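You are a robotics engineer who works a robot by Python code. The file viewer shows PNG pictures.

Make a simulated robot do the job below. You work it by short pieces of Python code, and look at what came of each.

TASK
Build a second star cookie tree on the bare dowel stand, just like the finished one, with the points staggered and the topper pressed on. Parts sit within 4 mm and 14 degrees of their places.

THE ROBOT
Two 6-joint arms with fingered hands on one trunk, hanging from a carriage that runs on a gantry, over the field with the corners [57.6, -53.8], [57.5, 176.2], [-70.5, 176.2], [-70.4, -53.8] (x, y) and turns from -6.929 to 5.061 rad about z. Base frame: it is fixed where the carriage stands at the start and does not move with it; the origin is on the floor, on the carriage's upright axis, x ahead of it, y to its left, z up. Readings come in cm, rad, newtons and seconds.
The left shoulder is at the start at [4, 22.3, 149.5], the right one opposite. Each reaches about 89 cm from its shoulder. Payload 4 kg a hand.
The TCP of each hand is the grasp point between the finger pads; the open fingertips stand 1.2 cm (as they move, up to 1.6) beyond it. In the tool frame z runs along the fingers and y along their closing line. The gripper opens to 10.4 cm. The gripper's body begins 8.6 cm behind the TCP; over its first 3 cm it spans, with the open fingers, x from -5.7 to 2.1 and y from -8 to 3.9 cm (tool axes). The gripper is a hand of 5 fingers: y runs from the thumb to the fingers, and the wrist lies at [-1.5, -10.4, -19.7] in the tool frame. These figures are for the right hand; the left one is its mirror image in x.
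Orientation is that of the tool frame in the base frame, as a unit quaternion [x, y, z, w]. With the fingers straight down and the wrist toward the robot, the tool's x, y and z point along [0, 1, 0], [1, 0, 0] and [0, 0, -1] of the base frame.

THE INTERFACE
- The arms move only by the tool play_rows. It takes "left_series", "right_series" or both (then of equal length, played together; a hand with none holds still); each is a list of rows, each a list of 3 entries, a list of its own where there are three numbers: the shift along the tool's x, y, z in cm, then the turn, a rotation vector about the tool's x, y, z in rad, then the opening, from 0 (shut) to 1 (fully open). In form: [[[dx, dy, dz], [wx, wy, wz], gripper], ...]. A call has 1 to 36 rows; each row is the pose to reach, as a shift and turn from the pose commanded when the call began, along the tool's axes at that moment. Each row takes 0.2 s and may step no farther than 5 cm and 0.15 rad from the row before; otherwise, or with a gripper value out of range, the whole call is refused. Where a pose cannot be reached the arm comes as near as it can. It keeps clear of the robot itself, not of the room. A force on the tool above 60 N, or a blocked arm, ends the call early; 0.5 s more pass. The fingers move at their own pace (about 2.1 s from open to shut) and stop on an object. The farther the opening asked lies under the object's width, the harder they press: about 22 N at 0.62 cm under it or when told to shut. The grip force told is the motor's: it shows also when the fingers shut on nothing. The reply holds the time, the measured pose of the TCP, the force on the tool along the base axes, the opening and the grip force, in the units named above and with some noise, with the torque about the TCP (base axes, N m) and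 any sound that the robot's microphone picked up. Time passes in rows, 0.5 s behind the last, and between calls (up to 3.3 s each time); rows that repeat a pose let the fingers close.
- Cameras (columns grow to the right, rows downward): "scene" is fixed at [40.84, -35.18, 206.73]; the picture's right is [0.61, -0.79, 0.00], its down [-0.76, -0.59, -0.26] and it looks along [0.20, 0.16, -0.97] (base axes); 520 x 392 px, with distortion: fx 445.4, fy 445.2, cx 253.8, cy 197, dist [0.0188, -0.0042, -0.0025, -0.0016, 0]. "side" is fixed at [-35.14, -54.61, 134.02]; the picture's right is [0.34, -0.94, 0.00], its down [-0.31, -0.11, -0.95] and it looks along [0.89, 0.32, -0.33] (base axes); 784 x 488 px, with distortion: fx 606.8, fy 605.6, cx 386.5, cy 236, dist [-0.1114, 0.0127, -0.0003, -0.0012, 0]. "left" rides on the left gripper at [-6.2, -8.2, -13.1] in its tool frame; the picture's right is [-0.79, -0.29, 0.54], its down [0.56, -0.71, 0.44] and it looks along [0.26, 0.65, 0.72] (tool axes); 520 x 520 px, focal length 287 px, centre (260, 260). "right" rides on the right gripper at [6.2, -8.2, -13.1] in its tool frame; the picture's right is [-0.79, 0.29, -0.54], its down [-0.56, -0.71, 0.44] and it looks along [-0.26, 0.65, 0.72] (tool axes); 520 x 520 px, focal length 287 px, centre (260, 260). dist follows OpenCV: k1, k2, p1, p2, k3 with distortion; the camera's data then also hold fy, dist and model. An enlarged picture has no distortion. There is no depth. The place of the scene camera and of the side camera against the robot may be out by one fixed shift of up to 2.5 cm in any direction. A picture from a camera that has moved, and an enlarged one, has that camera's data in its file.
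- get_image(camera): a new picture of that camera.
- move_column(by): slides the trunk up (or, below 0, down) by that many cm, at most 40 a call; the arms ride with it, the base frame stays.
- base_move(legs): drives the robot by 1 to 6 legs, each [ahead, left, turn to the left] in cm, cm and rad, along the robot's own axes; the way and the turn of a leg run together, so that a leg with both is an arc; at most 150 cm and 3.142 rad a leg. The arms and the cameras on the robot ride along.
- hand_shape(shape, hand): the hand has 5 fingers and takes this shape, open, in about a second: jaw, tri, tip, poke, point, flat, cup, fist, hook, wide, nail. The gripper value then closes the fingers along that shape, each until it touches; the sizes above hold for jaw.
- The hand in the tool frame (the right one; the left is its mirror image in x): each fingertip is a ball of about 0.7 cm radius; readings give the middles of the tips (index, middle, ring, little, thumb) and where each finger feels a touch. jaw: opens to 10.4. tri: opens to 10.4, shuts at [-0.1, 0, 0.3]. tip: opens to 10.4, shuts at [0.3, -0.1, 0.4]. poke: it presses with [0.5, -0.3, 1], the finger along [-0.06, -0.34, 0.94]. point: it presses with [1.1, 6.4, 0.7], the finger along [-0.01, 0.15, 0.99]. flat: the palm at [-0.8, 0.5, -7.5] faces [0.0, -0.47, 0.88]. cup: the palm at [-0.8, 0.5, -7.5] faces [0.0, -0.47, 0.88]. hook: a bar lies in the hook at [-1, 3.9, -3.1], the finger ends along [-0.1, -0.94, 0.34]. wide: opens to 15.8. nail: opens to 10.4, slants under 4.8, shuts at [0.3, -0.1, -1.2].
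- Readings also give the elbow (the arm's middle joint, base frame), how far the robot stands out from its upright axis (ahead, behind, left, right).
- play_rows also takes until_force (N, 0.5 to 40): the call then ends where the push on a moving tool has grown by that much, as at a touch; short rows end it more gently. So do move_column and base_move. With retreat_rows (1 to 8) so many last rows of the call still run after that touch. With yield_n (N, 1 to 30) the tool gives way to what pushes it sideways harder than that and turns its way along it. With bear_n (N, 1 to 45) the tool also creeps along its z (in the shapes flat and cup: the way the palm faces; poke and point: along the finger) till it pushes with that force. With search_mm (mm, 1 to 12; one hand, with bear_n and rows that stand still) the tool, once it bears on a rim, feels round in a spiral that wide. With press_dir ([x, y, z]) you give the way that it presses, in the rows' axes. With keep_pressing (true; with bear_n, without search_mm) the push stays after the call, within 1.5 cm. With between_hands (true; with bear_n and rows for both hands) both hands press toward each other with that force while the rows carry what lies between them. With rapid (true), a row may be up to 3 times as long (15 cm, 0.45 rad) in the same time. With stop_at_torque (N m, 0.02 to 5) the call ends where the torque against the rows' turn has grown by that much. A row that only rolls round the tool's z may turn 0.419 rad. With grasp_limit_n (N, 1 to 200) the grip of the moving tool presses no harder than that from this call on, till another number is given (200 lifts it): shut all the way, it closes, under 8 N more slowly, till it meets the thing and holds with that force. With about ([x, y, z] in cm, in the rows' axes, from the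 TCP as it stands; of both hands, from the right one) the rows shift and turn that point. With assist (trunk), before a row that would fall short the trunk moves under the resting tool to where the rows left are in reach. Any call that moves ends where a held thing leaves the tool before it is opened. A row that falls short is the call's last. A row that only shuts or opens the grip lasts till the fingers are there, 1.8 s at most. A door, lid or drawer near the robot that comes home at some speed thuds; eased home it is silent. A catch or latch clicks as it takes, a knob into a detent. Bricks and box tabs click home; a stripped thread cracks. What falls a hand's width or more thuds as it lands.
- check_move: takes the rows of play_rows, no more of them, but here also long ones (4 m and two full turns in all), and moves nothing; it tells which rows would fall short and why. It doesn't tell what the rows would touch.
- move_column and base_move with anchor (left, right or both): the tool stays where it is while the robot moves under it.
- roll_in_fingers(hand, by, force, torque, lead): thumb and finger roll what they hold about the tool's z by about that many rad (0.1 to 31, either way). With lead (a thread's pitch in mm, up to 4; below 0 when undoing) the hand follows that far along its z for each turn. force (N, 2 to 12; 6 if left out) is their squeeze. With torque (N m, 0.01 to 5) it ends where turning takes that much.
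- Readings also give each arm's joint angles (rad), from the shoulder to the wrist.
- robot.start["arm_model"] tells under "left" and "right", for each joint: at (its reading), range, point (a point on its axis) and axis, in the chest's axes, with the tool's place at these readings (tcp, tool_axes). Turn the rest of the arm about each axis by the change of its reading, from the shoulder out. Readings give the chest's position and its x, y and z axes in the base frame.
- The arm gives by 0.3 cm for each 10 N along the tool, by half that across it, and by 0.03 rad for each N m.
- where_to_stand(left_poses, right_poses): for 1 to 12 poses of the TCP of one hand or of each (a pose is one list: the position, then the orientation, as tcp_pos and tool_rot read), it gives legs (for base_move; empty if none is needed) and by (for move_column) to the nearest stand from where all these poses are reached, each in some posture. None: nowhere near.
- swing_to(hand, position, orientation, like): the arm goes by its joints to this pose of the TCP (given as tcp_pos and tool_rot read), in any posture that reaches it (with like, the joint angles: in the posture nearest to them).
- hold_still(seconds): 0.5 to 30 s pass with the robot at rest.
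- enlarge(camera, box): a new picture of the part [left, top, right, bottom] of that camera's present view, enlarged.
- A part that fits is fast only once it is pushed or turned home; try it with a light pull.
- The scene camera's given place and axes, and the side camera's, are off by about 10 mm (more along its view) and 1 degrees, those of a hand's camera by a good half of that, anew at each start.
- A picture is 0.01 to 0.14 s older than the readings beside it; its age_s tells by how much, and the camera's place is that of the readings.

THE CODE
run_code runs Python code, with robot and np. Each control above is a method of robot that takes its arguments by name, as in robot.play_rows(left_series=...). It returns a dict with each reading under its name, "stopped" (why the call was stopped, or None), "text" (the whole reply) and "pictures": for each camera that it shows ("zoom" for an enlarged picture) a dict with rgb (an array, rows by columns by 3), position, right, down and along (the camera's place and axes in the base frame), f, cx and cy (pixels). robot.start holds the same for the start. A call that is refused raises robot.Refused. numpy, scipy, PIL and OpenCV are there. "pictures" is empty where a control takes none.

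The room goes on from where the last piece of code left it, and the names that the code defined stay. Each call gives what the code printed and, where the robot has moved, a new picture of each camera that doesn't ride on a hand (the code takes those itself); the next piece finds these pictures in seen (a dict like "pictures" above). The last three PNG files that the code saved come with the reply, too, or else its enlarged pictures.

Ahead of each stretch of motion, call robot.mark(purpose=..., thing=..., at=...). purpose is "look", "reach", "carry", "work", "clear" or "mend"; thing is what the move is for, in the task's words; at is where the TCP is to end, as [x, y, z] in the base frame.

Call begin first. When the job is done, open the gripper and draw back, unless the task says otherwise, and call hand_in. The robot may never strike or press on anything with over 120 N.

Request:
begin()

```text
The code runs in /workdir/runs/start0.
clock: 0.0
left_tcp_pos: [59.2, 42.47, 112.97]
left_tool_rot: [0.707, 0.707, 0.001, 0.0]
left_force: [-0.1, 0.0, 0.5]
left_ft_torque: [0.01, -0.01, -0.02]
left_grip_width: 10.34
left_grasp_force: 0.0
left_shape: jaw
left_fingertips: [[-1.16, 5.77, 0.26], [0.99, 5.85, 0.42], [3.07, 5.92, 0.0], [5.46, 5.53, -1.83], [-0.04, -5.88, 0.27]]
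left_joint angles: [0.422, 0.429, 0.0, 1.583, 0.428, -1.36, 0.005]
left_elbow: [19.67, 36.53, 122.08]
right_tcp_pos: [39.34, -49.94, 106.44]
right_tool_rot: [0.707, 0.708, 0.0, 0.0]
right_force: [-0.1, 1.2, 0.0]
right_ft_torque: [-0.02, 0.0, 0.0]
right_grip_width: 10.35
right_grasp_force: 0.0
right_shape: jaw
right_fingertips: [[1.14, 5.84, 0.35], [-0.96, 5.88, 0.4], [-3.11, 5.87, 0.04], [-5.53, 5.5, -1.86], [-0.05, -5.93, 0.18]]
right_joint angles: [-0.691, 1.306, 0.0, 1.948, 0.496, -0.49, 0.852]
right_elbow: [0.57, -55.51, 140.75]
trunk travel left (down, up): [-74.8, 5.2]
robot x, y, heading: [-0.1, -0.19, 0.002]
stands out: [66.8, 9.4, 48.7, 62.8]
chest position: [-0.04, -0.06, 149.46]
chest axes: [[1.0, 0.0, 0.0], [0.0, 1.0, 0.0], [0.0, 0.0, 1.0]]
at 0 s; pictures: scene, side
```

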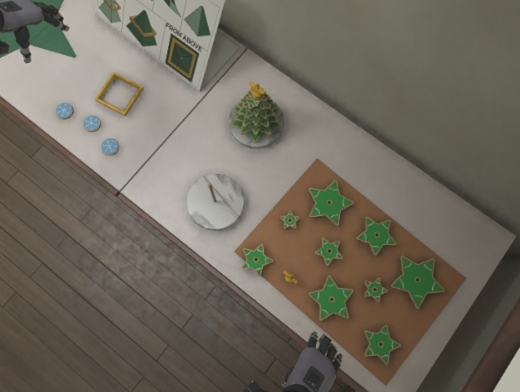

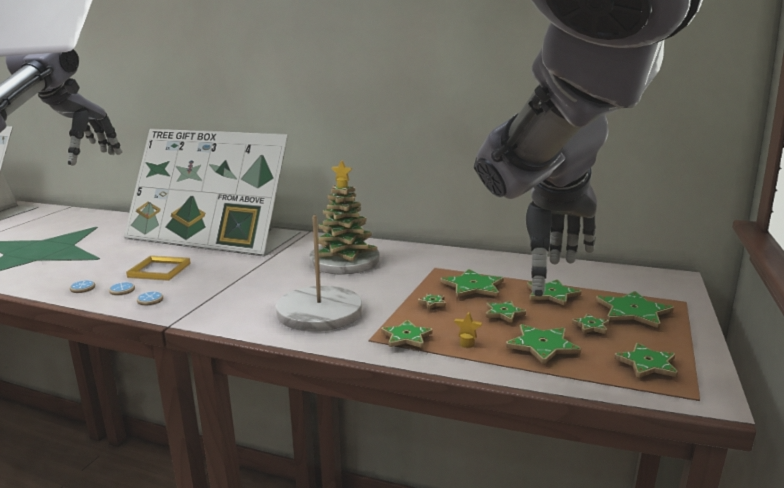

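```python
from PIL import Image
import cv2, json
print(robot.start.keys())
for k,v in robot.start['pictures'].items():
    print(k,{a:b for a,b in v.items() if a!='rgb'})
print(robot.start['arm_model'])
def save(p,name):
    Image.fromarray(np.asarray(p['rgb']).astype(np.uint8)).save(name)
z1=robot.enlarge(camera='side',box=[285,150,405,285])['pictures']['zoom']
save(z1,'z1.png')
print({a:b for a,b in z1.items() if a!='rgb'}, z1['rgb'].shape)
z2=robot.enlarge(camera='scene',box=[215,72,297,154])['pictures']['zoom']
save(z2,'z2.png')
z3=robot.enlarge(camera='scene',box=[225,150,475,392])['pictures']['zoom']
save(z3,'z3.png')
print(z2['rgb'].shape,z3['rgb'].shape)
```

```text
dict_keys(['stopped', 'text', 'clock', 'left_tcp_pos', 'left_tool_rot', 'left_force', 'left_ft_torque', 'left_grip_width', 'left_grasp_force', 'left_shape', 'left_fingertips', 'left_joint angles', 'left_elbow', 'right_tcp_pos', 'right_tool_rot', 'right_force', 'right_ft_torque', 'right_grip_width', 'right_grasp_force', 'right_shape', 'right_fingertips', 'right_joint angles', 'right_elbow', 'trunk travel left (down, up)', 'robot x, y, heading', 'stands out', 'chest position', 'chest axes', 'pictures', 'arm_model'])
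scene {'position': array([ 40.84, -35.18, 206.73]), 'right': array([ 0.6146, -0.7888,  0.    ]), 'down': array([-0.7625, -0.5941, -0.2561]), 'along': array([ 0.202 ,  0.1574, -0.9667]), 'f': 445.4, 'cx': 253.8, 'cy': 197.0, 'fy': 445.2, 'dist': array([ 0.0188, -0.0042, -0.0025, -0.0016,  0.    ]), 'model': 'radial', 'age_s': 0.033}
right {'position': array([ 31.07, -43.75, 119.52]), 'right': array([ 0.2887, -0.7891,  0.5422]), 'down': array([-0.7064, -0.5579, -0.4358]), 'along': array([ 0.6463, -0.2571, -0.7184]), 'f': 286.7, 'cx': 260.0, 'cy': 260.0, 'age_s': 0.042}
left {'position': array([ 51.15,  36.36, 126.13]), 'right': array([-0.2868, -0.7894, -0.5428]), 'down': array([-0.7067,  0.5568, -0.4365]), 'along': array([ 0.6467,  0.2584, -0.7176]), 'f': 286.7, 'cx': 260.0, 'cy': 260.0, 'age_s': 0.038}
side {'position': array([-35.14, -54.61, 134.02]), 'right': array([ 0.3354, -0.9421,  0.    ]), 'down': array([-0.3071, -0.1094, -0.9454]), 'along': array([ 0.8906,  0.3171, -0.326 ]), 'f': 606.8, 'cx': 386.5, 'cy': 236.0, 'fy': 605.6, 'dist': array([-0.1114,  0.0127, -0.0003, -0.0012,  0.    ]), 'model': 'radial', 'age_s': 0.018}
{'left': {'at': [0.42272, 0.429, 0.0, 1.58354, 0.42795, -1.35926, 0.00541], 'range': [[-1.15192, 2.96706], [-0.40143, 2.56563], [0.0, 0.0], [0.03491, 2.51327], [-2.86234, 2.86234], [-2.00713, 2.00713], [-3.00197, 3.00197]], 'point': [[4.0, 15.24, 0.0], [4.0, 22.3, 0.0], [7.85, 26.59, -8.56], [19.6, 36.62, -27.3], [29.73, 37.82, -25.63], [48.81, 43.97, -16.77], [52.12, 43.97, -21.17]], 'axis': [[0.0, -1.0, 0.0], [0.912, 0.0, 0.4102], [0.0, 0.0, 0.0], [0.1707, -0.9094, -0.3794], [-0.9072, 0.0053, -0.4207], [-0.0043, -1.0, -0.0032], [-0.6018, 0.0, 0.7986]], 'slides': [False, False, False, False, False, False, False], 'tcp': [59.25, 42.47, -36.5], 'tool_axes':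 [[0.0, 1.0, -0.0001], [1.0, 0.0, 0.0], [0.0, -0.0001, -1.0]]}, 'right': {'at': [-0.69045, 1.30481, 0.0, 1.94744, 0.49602, -0.49061, 0.85224], 'range': [[-1.15192, 2.96706], [-0.40143, 2.56563], [0.0, 0.0], [0.03491, 2.51327], [-2.86234, 2.86234], [-2.00713, 2.00713], [-3.00197, 3.00197]], 'point': [[4.0, -15.23, 0.0], [4.0, -22.3, 0.0], [2.27, -32.26, -2.09], [0.57, -55.5, -8.9], [8.65, -54.71, -15.3], [28.77, -51.37, -23.34], [32.08, -51.37, -27.73]], 'axis': [[0.0, -1.0, 0.0], [-0.7709, 0.0, 0.6369], [0.0, 0.0, 0.0], [0.6145, -0.2629, 0.7438], [0.7785, 0.3549, -0.5177], [0.6013, -0.6583, 0.4529], [0.6018, 0.0003, -0.7986]], 'slides': [False, False, False, False, False, False, False], 'tcp': [39.21, -49.87, -43.06], 'tool_axes': [[-0.0002, 1.0, 0.0002], [1.0, 0.0002, 0.0], [0.0, 0.0002, -1.0]]}}
{'position': array([-35.14, -54.61, 134.02]), 'right': array([ 0.3354, -0.9421,  0.    ]), 'down': array([-0.3071, -0.1094, -0.9454]), 'along': array([ 0.8906,  0.3171, -0.326 ]), 'f': 2181.0, 'cx': 541.8, 'cy': 311.1, 'age_s': 0.018} (488, 784, 3)
(392, 520, 3) (392, 520, 3)
at 0 s; pictures: z1.png, z2.png, z3.png
```

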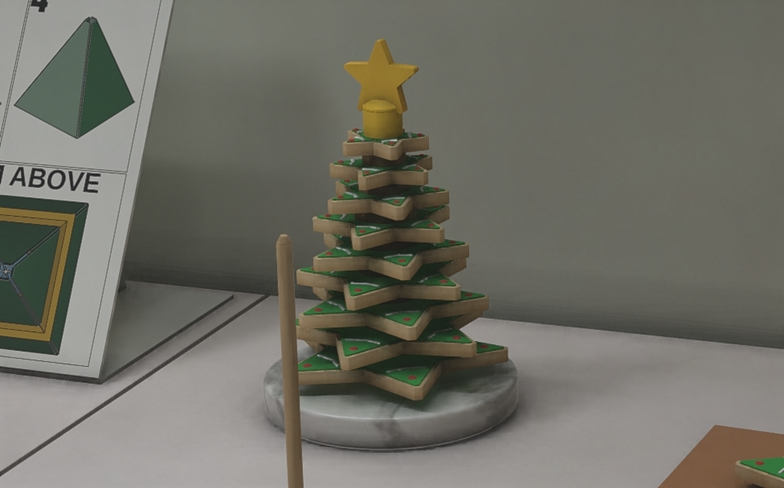

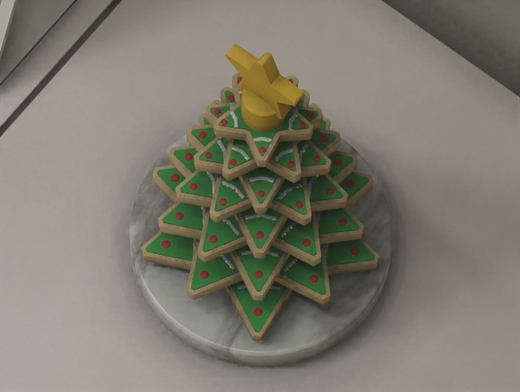

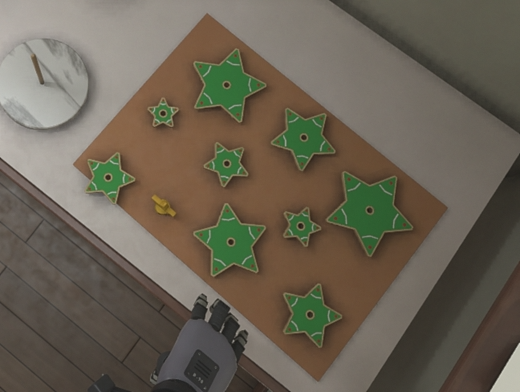

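```python
Z={}
def zoom(cam,box,name=None):
    p=robot.enlarge(camera=cam,box=box)['pictures']['zoom']
    if name: save(p,name+'.png'); Z[name]=p
    return p
zoom('side',[380,255,530,360],'s_a')
zoom('side',[490,265,690,390],'s_b')
zoom('side',[265,205,375,340],'s_c');
```

```text
at 0 s; pictures: s_a.png, s_b.png, s_c.png
```

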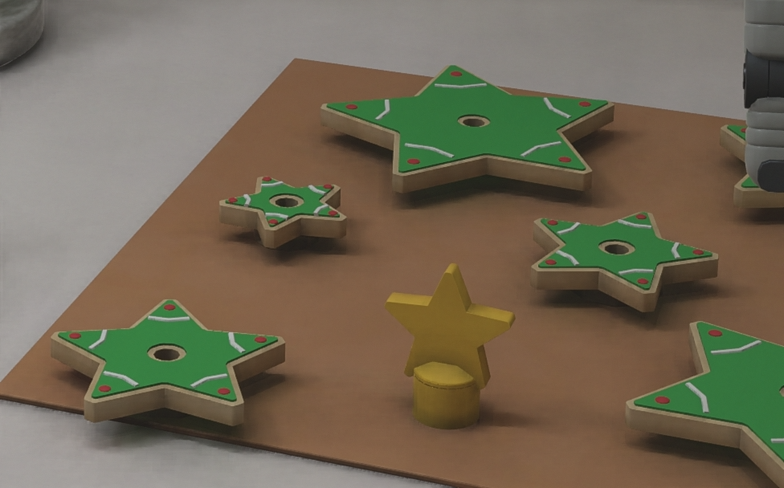

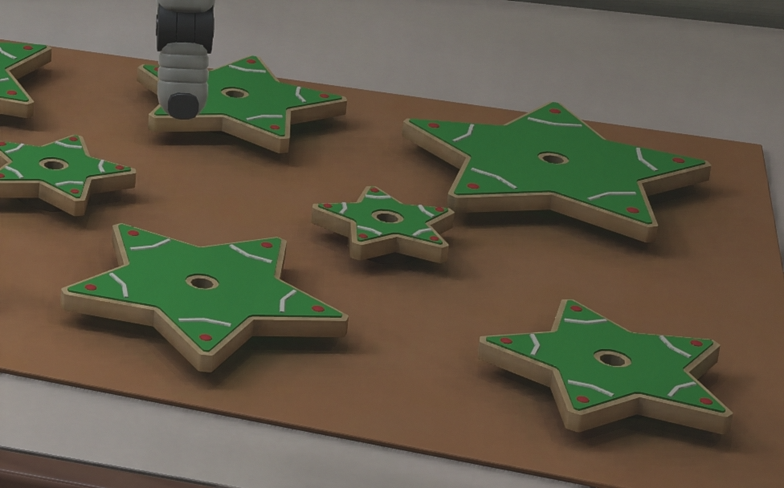

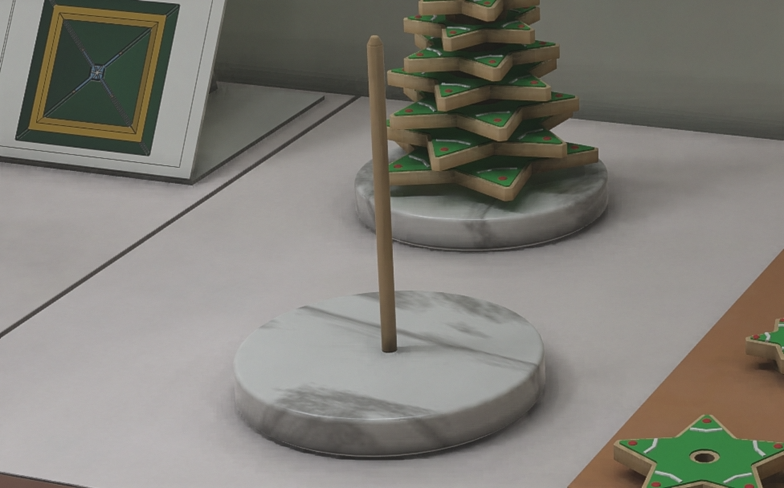

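```python
r=robot.get_image(camera='right')['pictures']['right']; save(r,'r0.png'); Z['r0']=r
l=robot.get_image(camera='left')['pictures']['left']; save(l,'l0.png'); Z['l0']=l
zoom('scene',[180,165,255,240],'t_stand');
```

```text
at 0 s; pictures: r0.png, l0.png, t_stand.png
```

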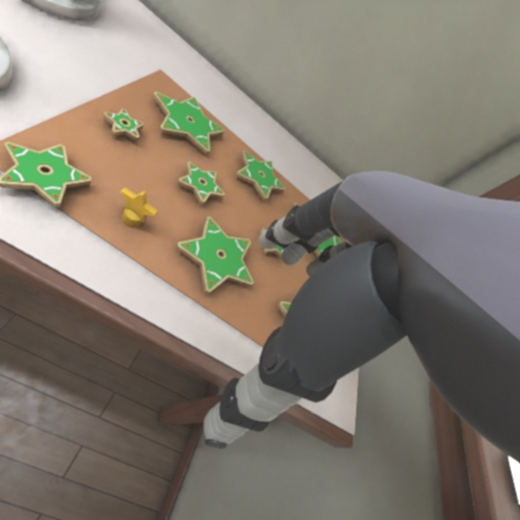

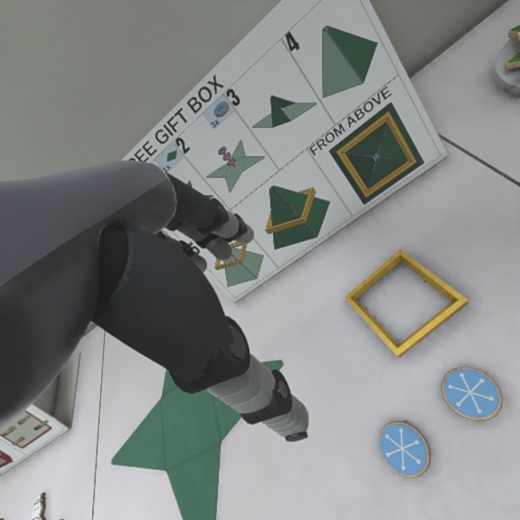

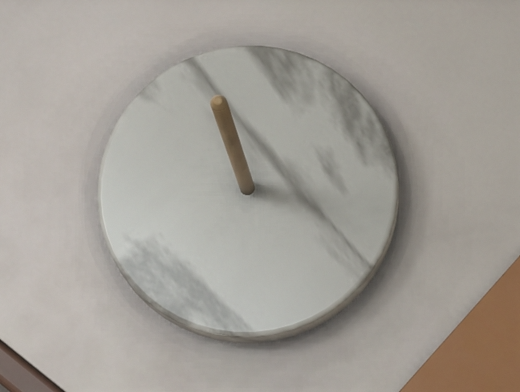

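```python
sc={'A':(418,281),'B':(330,202),'C':(331,299),'D':(376,236),'E':(381,344),'F':(256,259),'G':(329,251),'H':(375,289),'I':(289,219),'T':(290,277)}
sd={'A':(634,306),'B':(472,283),'C':(543,341),'D':(551,290),'E':(647,360),'F':(407,332),'G':(505,311),'H':(591,323),'I':(432,300),'T':(467,332)}
for k,(u,v) in sc.items():
    Z['sc'+k]=zoom('scene',[u-43,v-33,u+43,v+33])
for k,(u,v) in sd.items():
    Z['sd'+k]=zoom('side',[u-65,v-41,u+65,v+41])
def mont(ims,n):
    h,w=ims[0].shape[:2]
    m=(len(ims)+n-1)//n
    out=np.zeros((h*m,w*n,3),np.uint8)
    for i,a in enumerate(ims):
        out[(i//n)*h:(i//n)*h+a.shape[0],(i%n)*w:(i%n)*w+a.shape[1]]=a
    return out
Image.fromarray(mont([Z['sc'+k]['rgb'] for k in 'ABCDEFGHI'],3)).save('m1.png')
Image.fromarray(mont([Z['sd'+k]['rgb'] for k in 'AFIT'],2)).save('m2.png')
Image.fromarray(Z['scT']['rgb']).save('m3.png')
print({k:(Z[k]['f'],Z[k]['cx'],Z[k]['cy']) for k in Z})
```

```text
{'s_a': (2777.7, 74.3, -87.3), 's_b': (2246.6, -385.0, -106.9), 's_c': (2176.6, 632.0, 111.7), 'r0': (286.7, 260.0, 260.0), 'l0': (286.7, 260.0, 260.0), 't_stand': (2325.1, 449.0, 166.7), 'scA': (2639.7, -712.5, -302.9), 'scB': (2639.7, -191.8, 165.8), 'scC': (2639.7, -197.7, -409.4), 'scD': (2639.7, -464.4, -35.9), 'scE': (2643.1, -495.1, -677.1), 'scF': (2636.4, 246.7, -171.7), 'scG': (2639.7, -186.0, -124.7), 'scH': (2639.7, -458.5, -350.5), 'scI': (2639.7, 51.1, 65.1), 'scT': (2636.4, 45.5, -278.5), 'sdA': (3403.4, -1035.8, -161.9), 'sdB': (3565.2, -115.1, -35.3), 'sdC': (3470.6, -519.6, -368.2), 'sdD': (3522.9, -578.3, -75.8), 'sdE': (3346.2, -1094.8, -465.5), 'sdF': (3561.3, 270.0, -324.1), 'sdG': (3530.6, -306.4, -198.4), 'sdH': (3455.9, -799.4, -264.5), 'sdI': (3569.1, 121.8, -135.5), 'sdT': (3530.6, -82.3, -321.3)}
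at 0 s; pictures: m1.png, m2.png, m3.png
```

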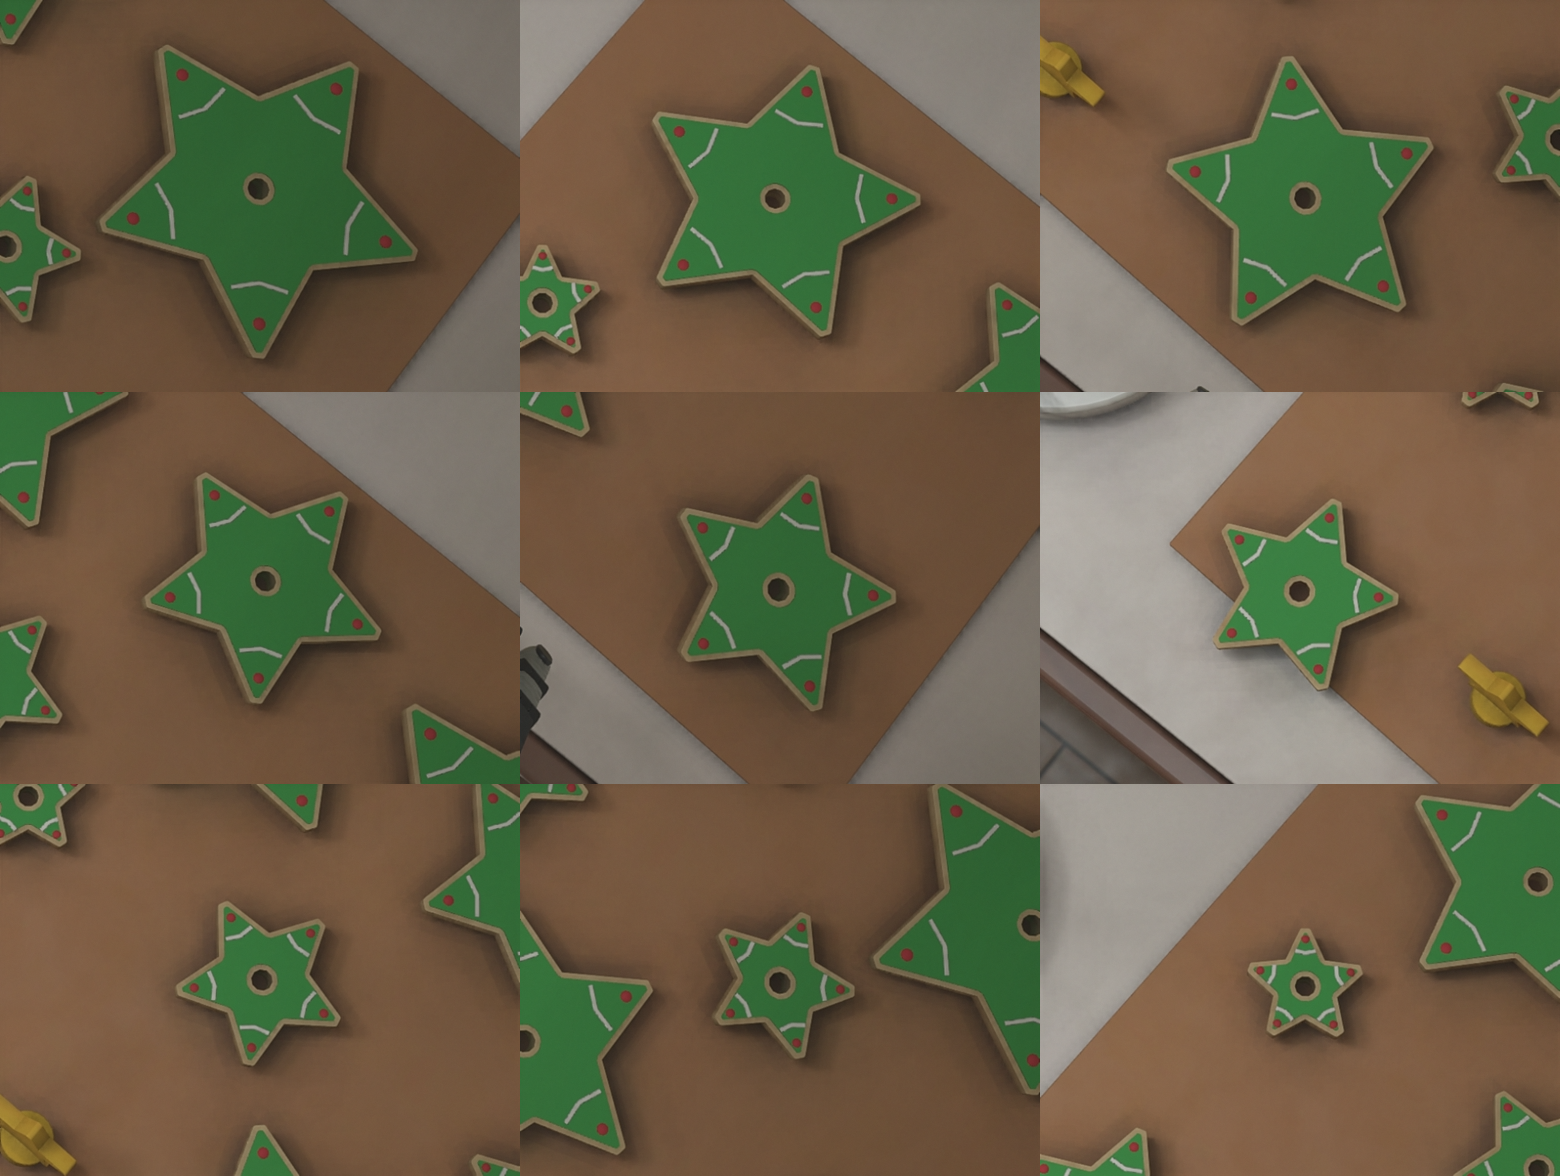

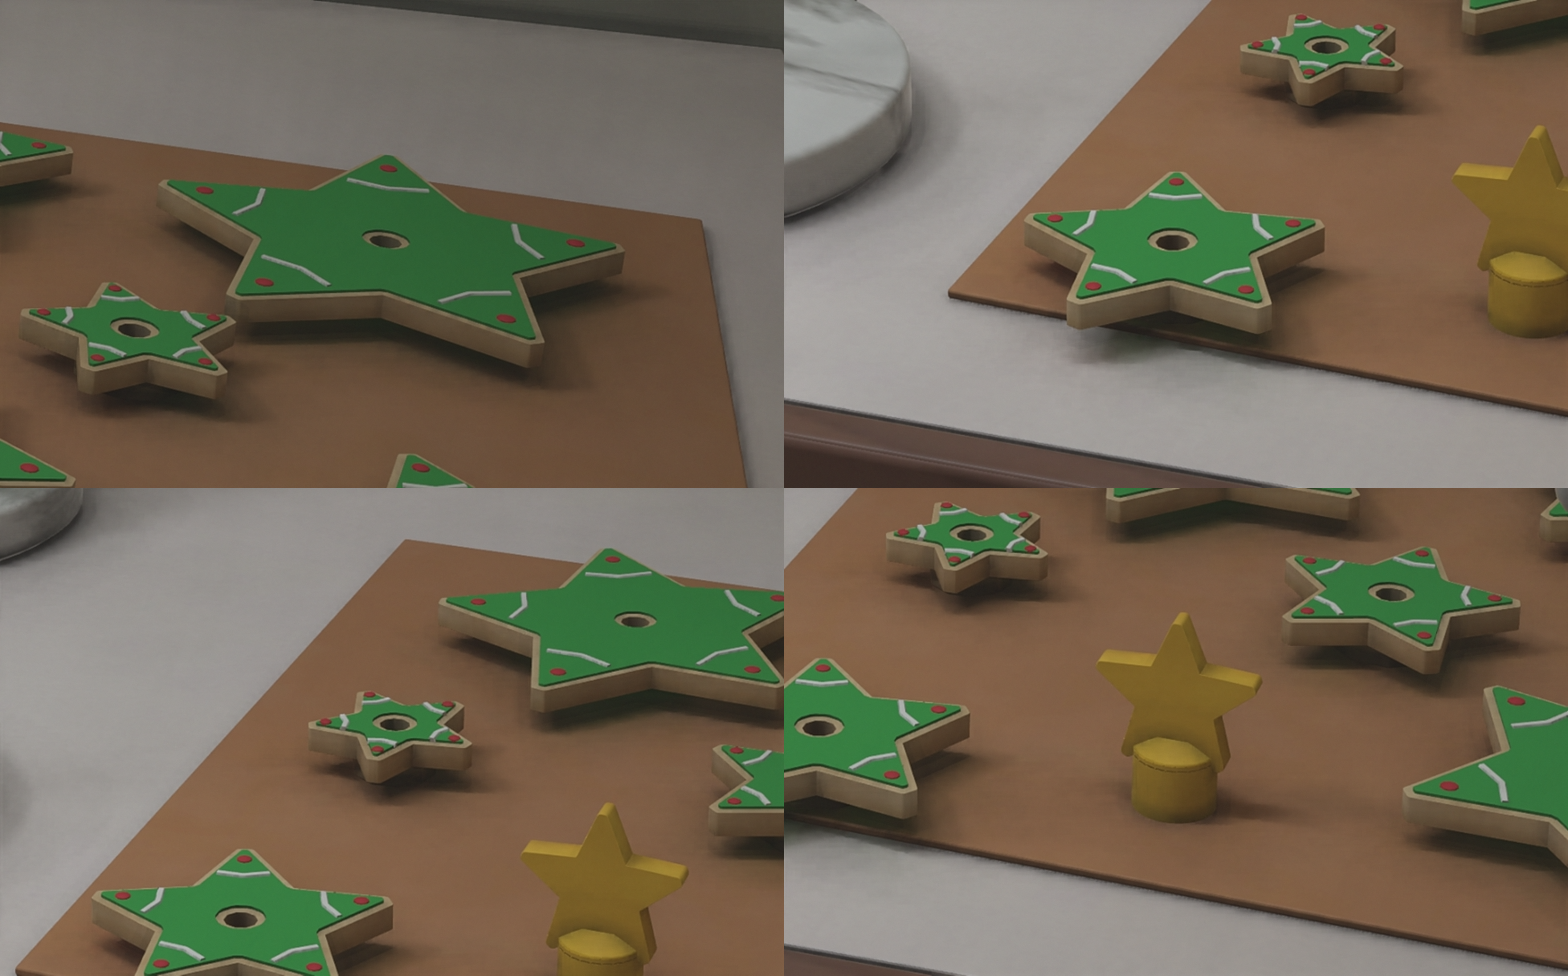

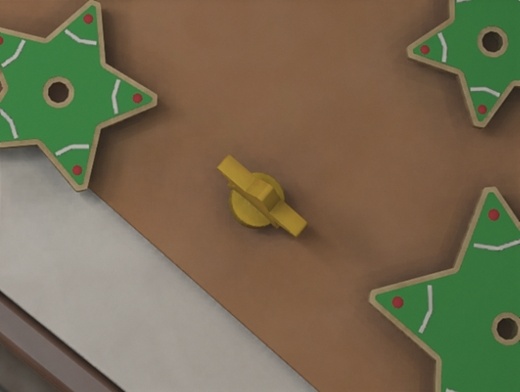

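```python
from scipy import ndimage as ndi
from scipy.spatial.transform import Rotation as Rot
from scipy.optimize import least_squares
def ray(p,u,v):
    d=p['along']+p['right']*(u-p['cx'])/p['f']+p['down']*(v-p['cy'])/p.get('fy',p['f'])
    return d/np.linalg.norm(d)
def proj(p,X):
    X=np.asarray(X,float)-p['position']
    z=X@p['along']
    return np.stack([p['cx']+p['f']*(X@p['right'])/z,p['cy']+p['f']*(X@p['down'])/z],-1)
def onz(p,u,v,z):
    d=ray(p,u,v); return p['position']+d*(z-p['position'][2])/d[2]
def tri(obs):
    A=np.zeros((3,3));b=np.zeros(3)
    for p,u,v in obs:
        d=ray(p,u,v);M=np.eye(3)-np.outer(d,d);A+=M;b+=M@p['position']
    X=np.linalg.solve(A,b)
    return X,[np.linalg.norm(np.cross(X-p['position'],ray(p,u,v))) for p,u,v in obs]
def reddots(p,minA=8):
    a=p['rgb'].astype(float)
    R,G,B=a[...,0],a[...,1],a[...,2]
    s=(R-G)/(R+G+1)
    m=(s>0.27)&(np.abs(G-B)<0.2*R)&(R>50)
    lab,n=ndi.label(m)
    out=[]
    gm=(G>R*1.3)&(G>B*1.2)
    for i,sl in enumerate(ndi.find_objects(lab)):
        mm=lab==i+1
        A=mm.sum()
        if A<minA or A>3000: continue
        ring=ndi.binary_dilation(mm,iterations=5)&~ndi.binary_dilation(mm,iterations=2)
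        if gm[ring].mean()<0.25: continue
        ys,xs=np.nonzero(mm)
        if xs.min()==0 or ys.min()==0 or xs.max()==a.shape[1]-1 or ys.max()==a.shape[0]-1: continue
        out.append((xs.mean(),ys.mean(),A))
    return np.array(out)
print(tri([(Z['scA'],258,188),(Z['sdA'],385,239)]))
print(tri([(Z['scF'],259,199),(Z['sdF'],388,240)]))
print(tri([(Z['scI'],265,202),(Z['sdI'],398,235)]))
print(tri([(Z['t_stand'],247,190),(Z['s_c'],389,349)]),tri([(Z['t_stand'],218,101),(Z['s_c'],374,37)]))
for k in 'ABCDEFGHI':
    print(k,len(reddots(Z['sc'+k])),len(reddots(Z['sd'+k])))
rz={'B':(190,120),'C':(220,254),'D':(260,174),'F':(48,171),'G':(202,183),'I':(124,122)}
for k,(u,v) in rz.items():
    Z['r0'+k]=zoom('right',[max(0,u-48),v-48,u+48,v+48])
    print(k,len(reddots(Z['r0'+k])))
Image.fromarray(mont([Z['r0'+k]['rgb'] for k in rz],3)).save('m1.png')
```

```text
(array([ 75.04368381, -64.35701394,  85.52937728]), [np.float64(0.12688734307382374), np.float64(0.12688734307381544)])
(array([ 52.73493957, -26.79654981,  84.99640969]), [np.float64(0.14267965201655503), np.float64(0.1426796520165508)])
(array([ 67.25865638, -27.52023968,  84.91183577]), [np.float64(0.13489638479595156), np.float64(0.13489638479594604)])
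(array([58.57531391, -7.61328304, 84.96004079]), [np.float64(0.07287010247349214), np.float64(0.07287010247350084)]) (array([ 58.54824285,  -7.60395201, 102.09038523]), [np.float64(0.034029753011647505), np.float64(0.03402975301164693)])
A 9 13
B 9 16
C 7 15
D 9 20
E 6 9
F 5 10
G 11 18
H 9 17
I 9 16
B 6
C 5
D 8
F 5
G 9
I 7
at 0 s; pictures: m1.png
```

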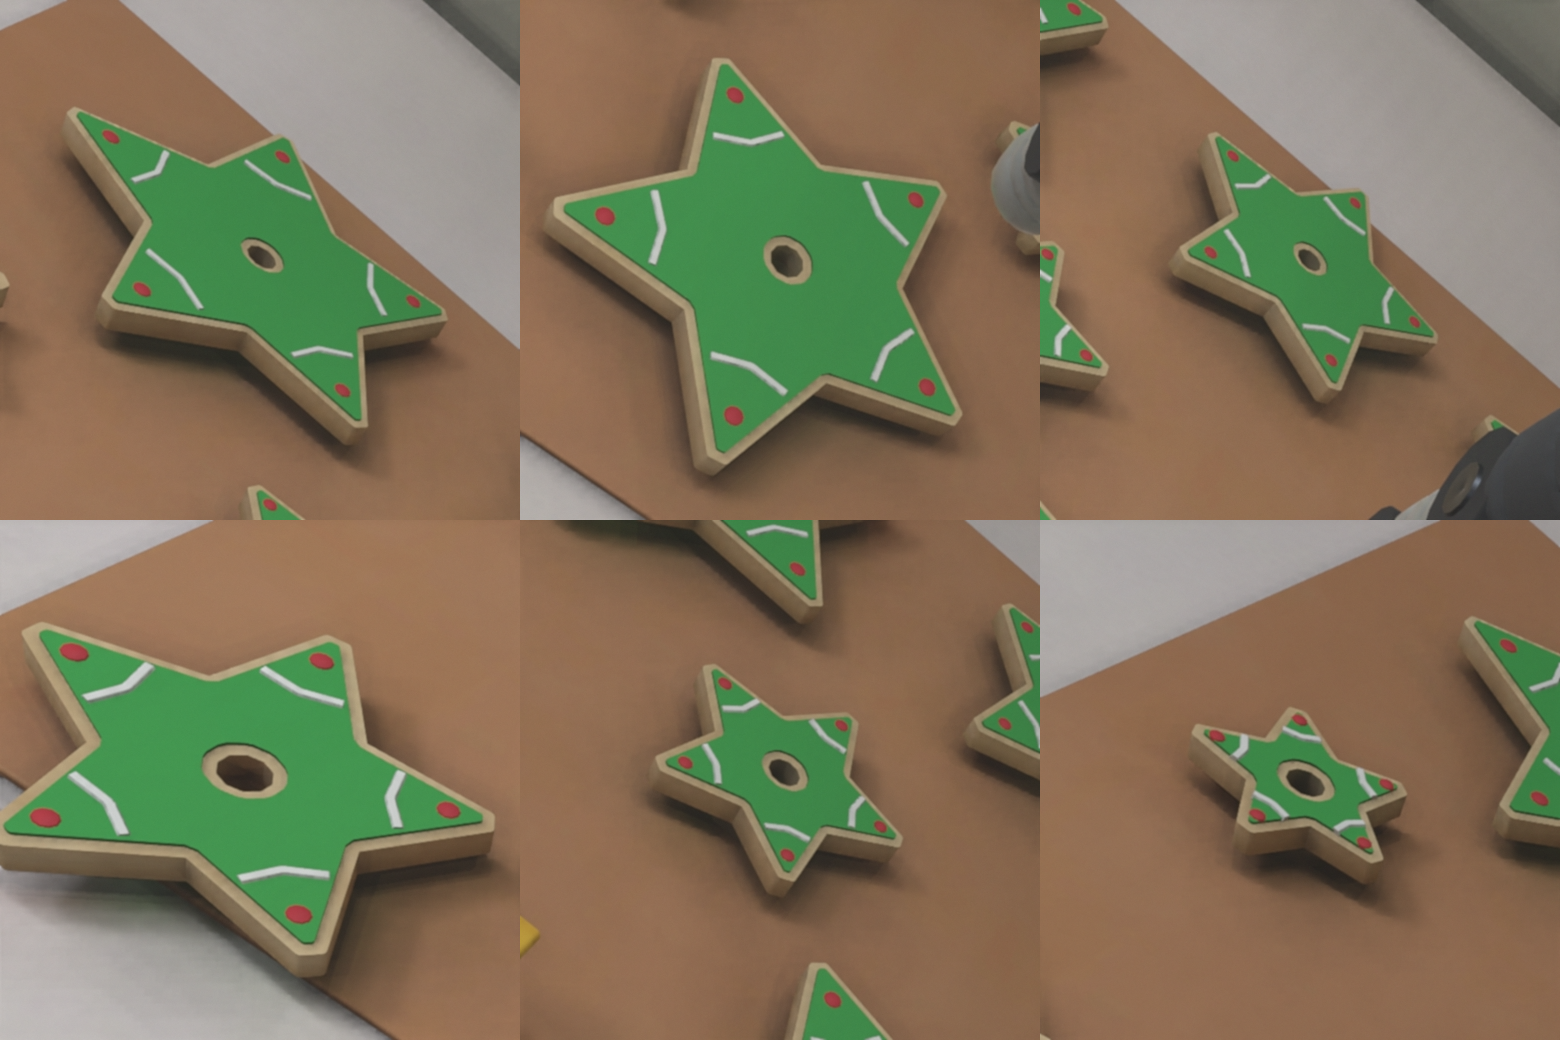

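```python
names='ABCDEFGHI'
star0={}
for k in names:
    p=Z['sc'+k]; d=reddots(p)
    P=np.array([onz(p,u,v,85.1) for u,v,_ in d])
    c=onz(p,260,196,85.1)
    o=np.argsort(np.linalg.norm(P-c,axis=1))[:5]
    P=P[o]; c=P.mean(0)
    zc=(P[:,0]-c[0])+1j*(P[:,1]-c[1])
    th=np.angle((zc**5).sum())/5
    star0[k]=[c[0],c[1],th,np.abs(zc).mean()]
    print(k,np.round(c,2),round(np.degrees(th),1),np.round(np.abs(zc),2))
def dots3(s,z):
    a=s[2]+np.arange(5)*2*np.pi/5
    return np.stack([s[0]+s[3]*np.cos(a),s[1]+s[3]*np.sin(a),np.full(5,z)],1)
# correspondences
def match(p,k,stars,z,shift=True,tol=12):
    d=reddots(p)
    if len(d)==0: return []
    q=proj(p,dots3(stars[k],z))
    best=None
    for i in range(5):
        for j in range(len(d)):
            off=d[j,:2]-q[i]
            if np.linalg.norm(off)>120: continue
            D=np.linalg.norm(q[:,None]+off-d[None,:,:2],axis=2)
            sc_=np.minimum(D.min(1),tol*1.5).sum()+0.01*np.linalg.norm(off)
            if best is None or sc_<best[0]: best=(sc_,D)
    if best is None: return []
    D=best[1]
    return [(i,d[D[i].argmin(),0],d[D[i].argmin(),1]) for i in range(5) if D[i].min()<tol]
OBS=[]
for k in names:
    for pre,cam in (('sc','scene'),('sd','side'),('r0','right')):
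        if pre+k in Z:
            m=match(Z[pre+k],k,star0,85.1,tol=16)
            print(pre+k,len(m),end='; ')
            for i,u,v in m: OBS.append((pre+k,cam,k,i,u,v))
Z['treeS']=zoom('side',[280,158,410,278]); 
Z['treeT']=zoom('scene',[213,78,299,150]);
Z['treeS1']=zoom('side',[280,200,410,281]); Z['treeS2']=zoom('side',[280,152,410,233]);
def up(a,s): return cv2.resize(a,None,fx=s,fy=s,interpolation=cv2.INTER_CUBIC)
Image.fromarray(up(Z['treeT']['rgb'],2.5)).save('m1.png')
Image.fromarray(up(mont([Z['treeS2']['rgb'][:,200:584],Z['treeS1']['rgb'][:,200:584]],2),2)).save('m2.png')
```

```text
A [ 75.17 -64.36  85.1 ] -3.4 [6.   5.97 5.99 6.   5.99]
B [ 78.07 -33.08  85.1 ] 19.6 [5.53 5.55 5.55 5.54 5.54]
C [ 56.78 -49.11  85.1 ] -29.4 [5.05 5.06 5.06 5.05 5.04]
D [ 78.64 -48.86  85.1 ] -6.4 [4.6  4.59 4.59 4.6  4.6 ]
E [ 55.3  -65.73  85.1 ] 16.7 [4.12 4.11 4.1  4.11 4.11]
F [ 52.7  -26.66  85.1 ] 15.5 [3.66 3.65 3.66 3.65 3.66]
G [ 66.91 -41.08  85.1 ] -9.4 [3.17 3.19 3.18 3.18 3.18]
H [ 65.97 -56.74  85.1 ] 13.6 [2.71 2.71 2.71 2.71 2.71]
I [ 67.21 -27.38  85.1 ] -35.4 [2.25 2.26 2.25 2.26 2.25]
scA 5; sdA 5; scB 5; sdB 5; r0B 5; scC 5; sdC 5; r0C 5; scD 5; sdD 4; r0D 5; scE 5; sdE 5; scF 5; sdF 5; r0F 5; scG 5; sdG 5; r0G 5; scH 5; sdH 5; scI 5; sdI 5; r0I 5;
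at 0 s; pictures: m1.png, m2.png
```

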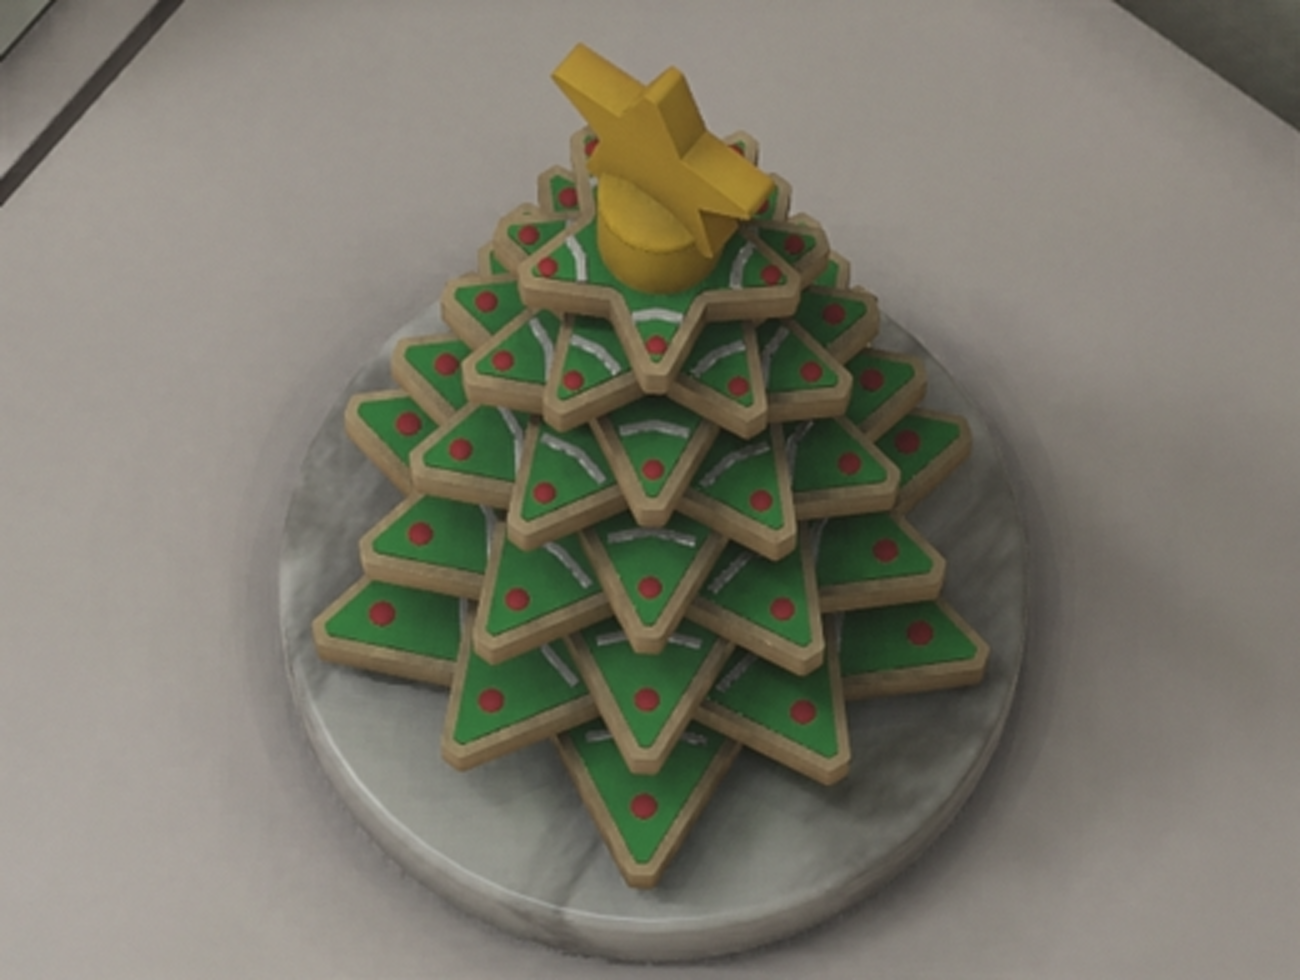

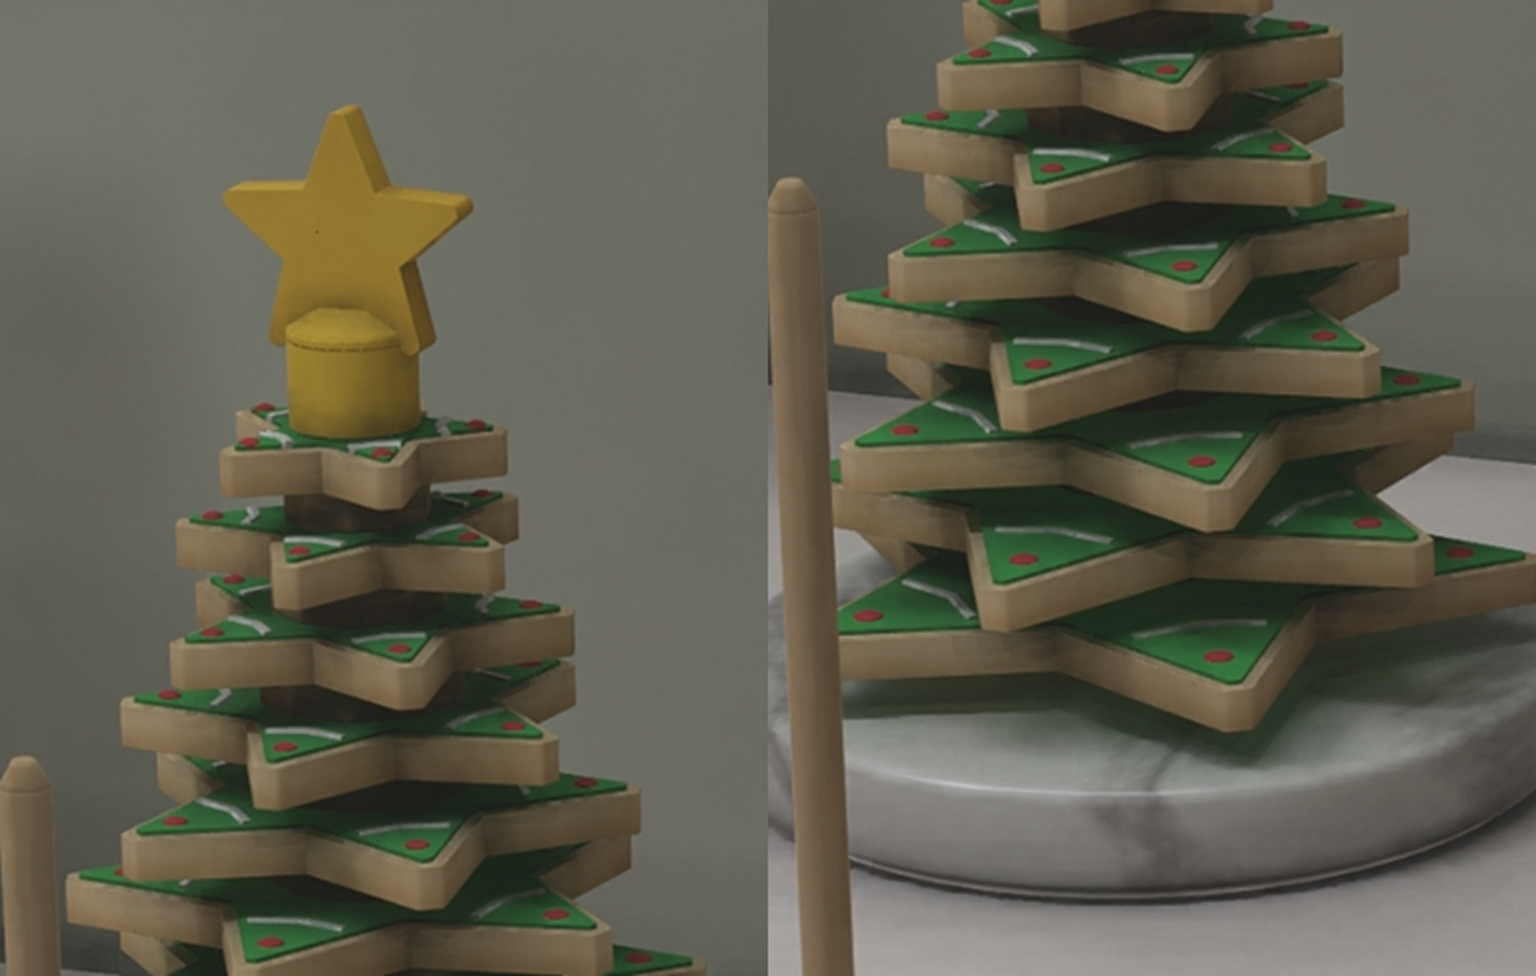

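```python
S0=robot.start
def Rq(q): return Rot.from_quat(q).as_matrix()
def tipsW(s,h='right'):
    return np.array(s[h+'_tcp_pos'])+np.array(s[h+'_fingertips'])@Rq(s[h+'_tool_rot']).T
def draw(p,pts,col=(255,0,0),s=1,r=None):
    a=up(np.ascontiguousarray(p['rgb']),s) if s!=1 else np.ascontiguousarray(p['rgb']).copy()
    for X in pts:
        q=proj(p,X)*s
        rr=3 if r is None else int(r*p['f']*s/((X-p['position'])@p['along']))
        cv2.circle(a,(int(q[0]),int(q[1])),rr,col,1)
    return a
Z['hR_sd']=zoom('side',[500,225,630,306]); Z['hL_sd']=zoom('side',[35,100,165,181])
Z['hR_sc']=zoom('scene',[275,322,361,388]); Z['hL_sc']=zoom('scene',[0,0,86,66])
Image.fromarray(mont([draw(Z['hR_sd'],tipsW(S0),r=.7),draw(Z['hL_sd'],tipsW(S0,'left'),r=.7),draw(Z['hR_sc'],tipsW(S0),r=.7,s=1.24),draw(Z['hL_sc'],tipsW(S0,'left'),r=.7,s=1.24)],2)).save('m1.png')
Z['hR_r']=zoom('right',[170,200,420,450])
Z['hL_l']=zoom('left',[100,200,350,450])
Image.fromarray(mont([draw(Z['hR_r'],tipsW(S0),r=.7,s=1.5),draw(Z['hL_l'],tipsW(S0,'left'),r=.7,s=1.5)],2)).save('m2.png')
Z['lm_sc']=zoom('scene',[40,65,160,165]); Z['lm_sd']=zoom('side',[60,235,200,315]); Z['lm_l']=zoom('left',[310,240,520,490])
Image.fromarray(mont([np.pad(Z['lm_sd']['rgb'],((0,32),(0,0),(0,0))),Z['lm_sc']['rgb'],Z['lm_l']['rgb']],2)).save('m3.png')
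```

```text
at 0 s; pictures: m1.png, m2.png, m3.png
```

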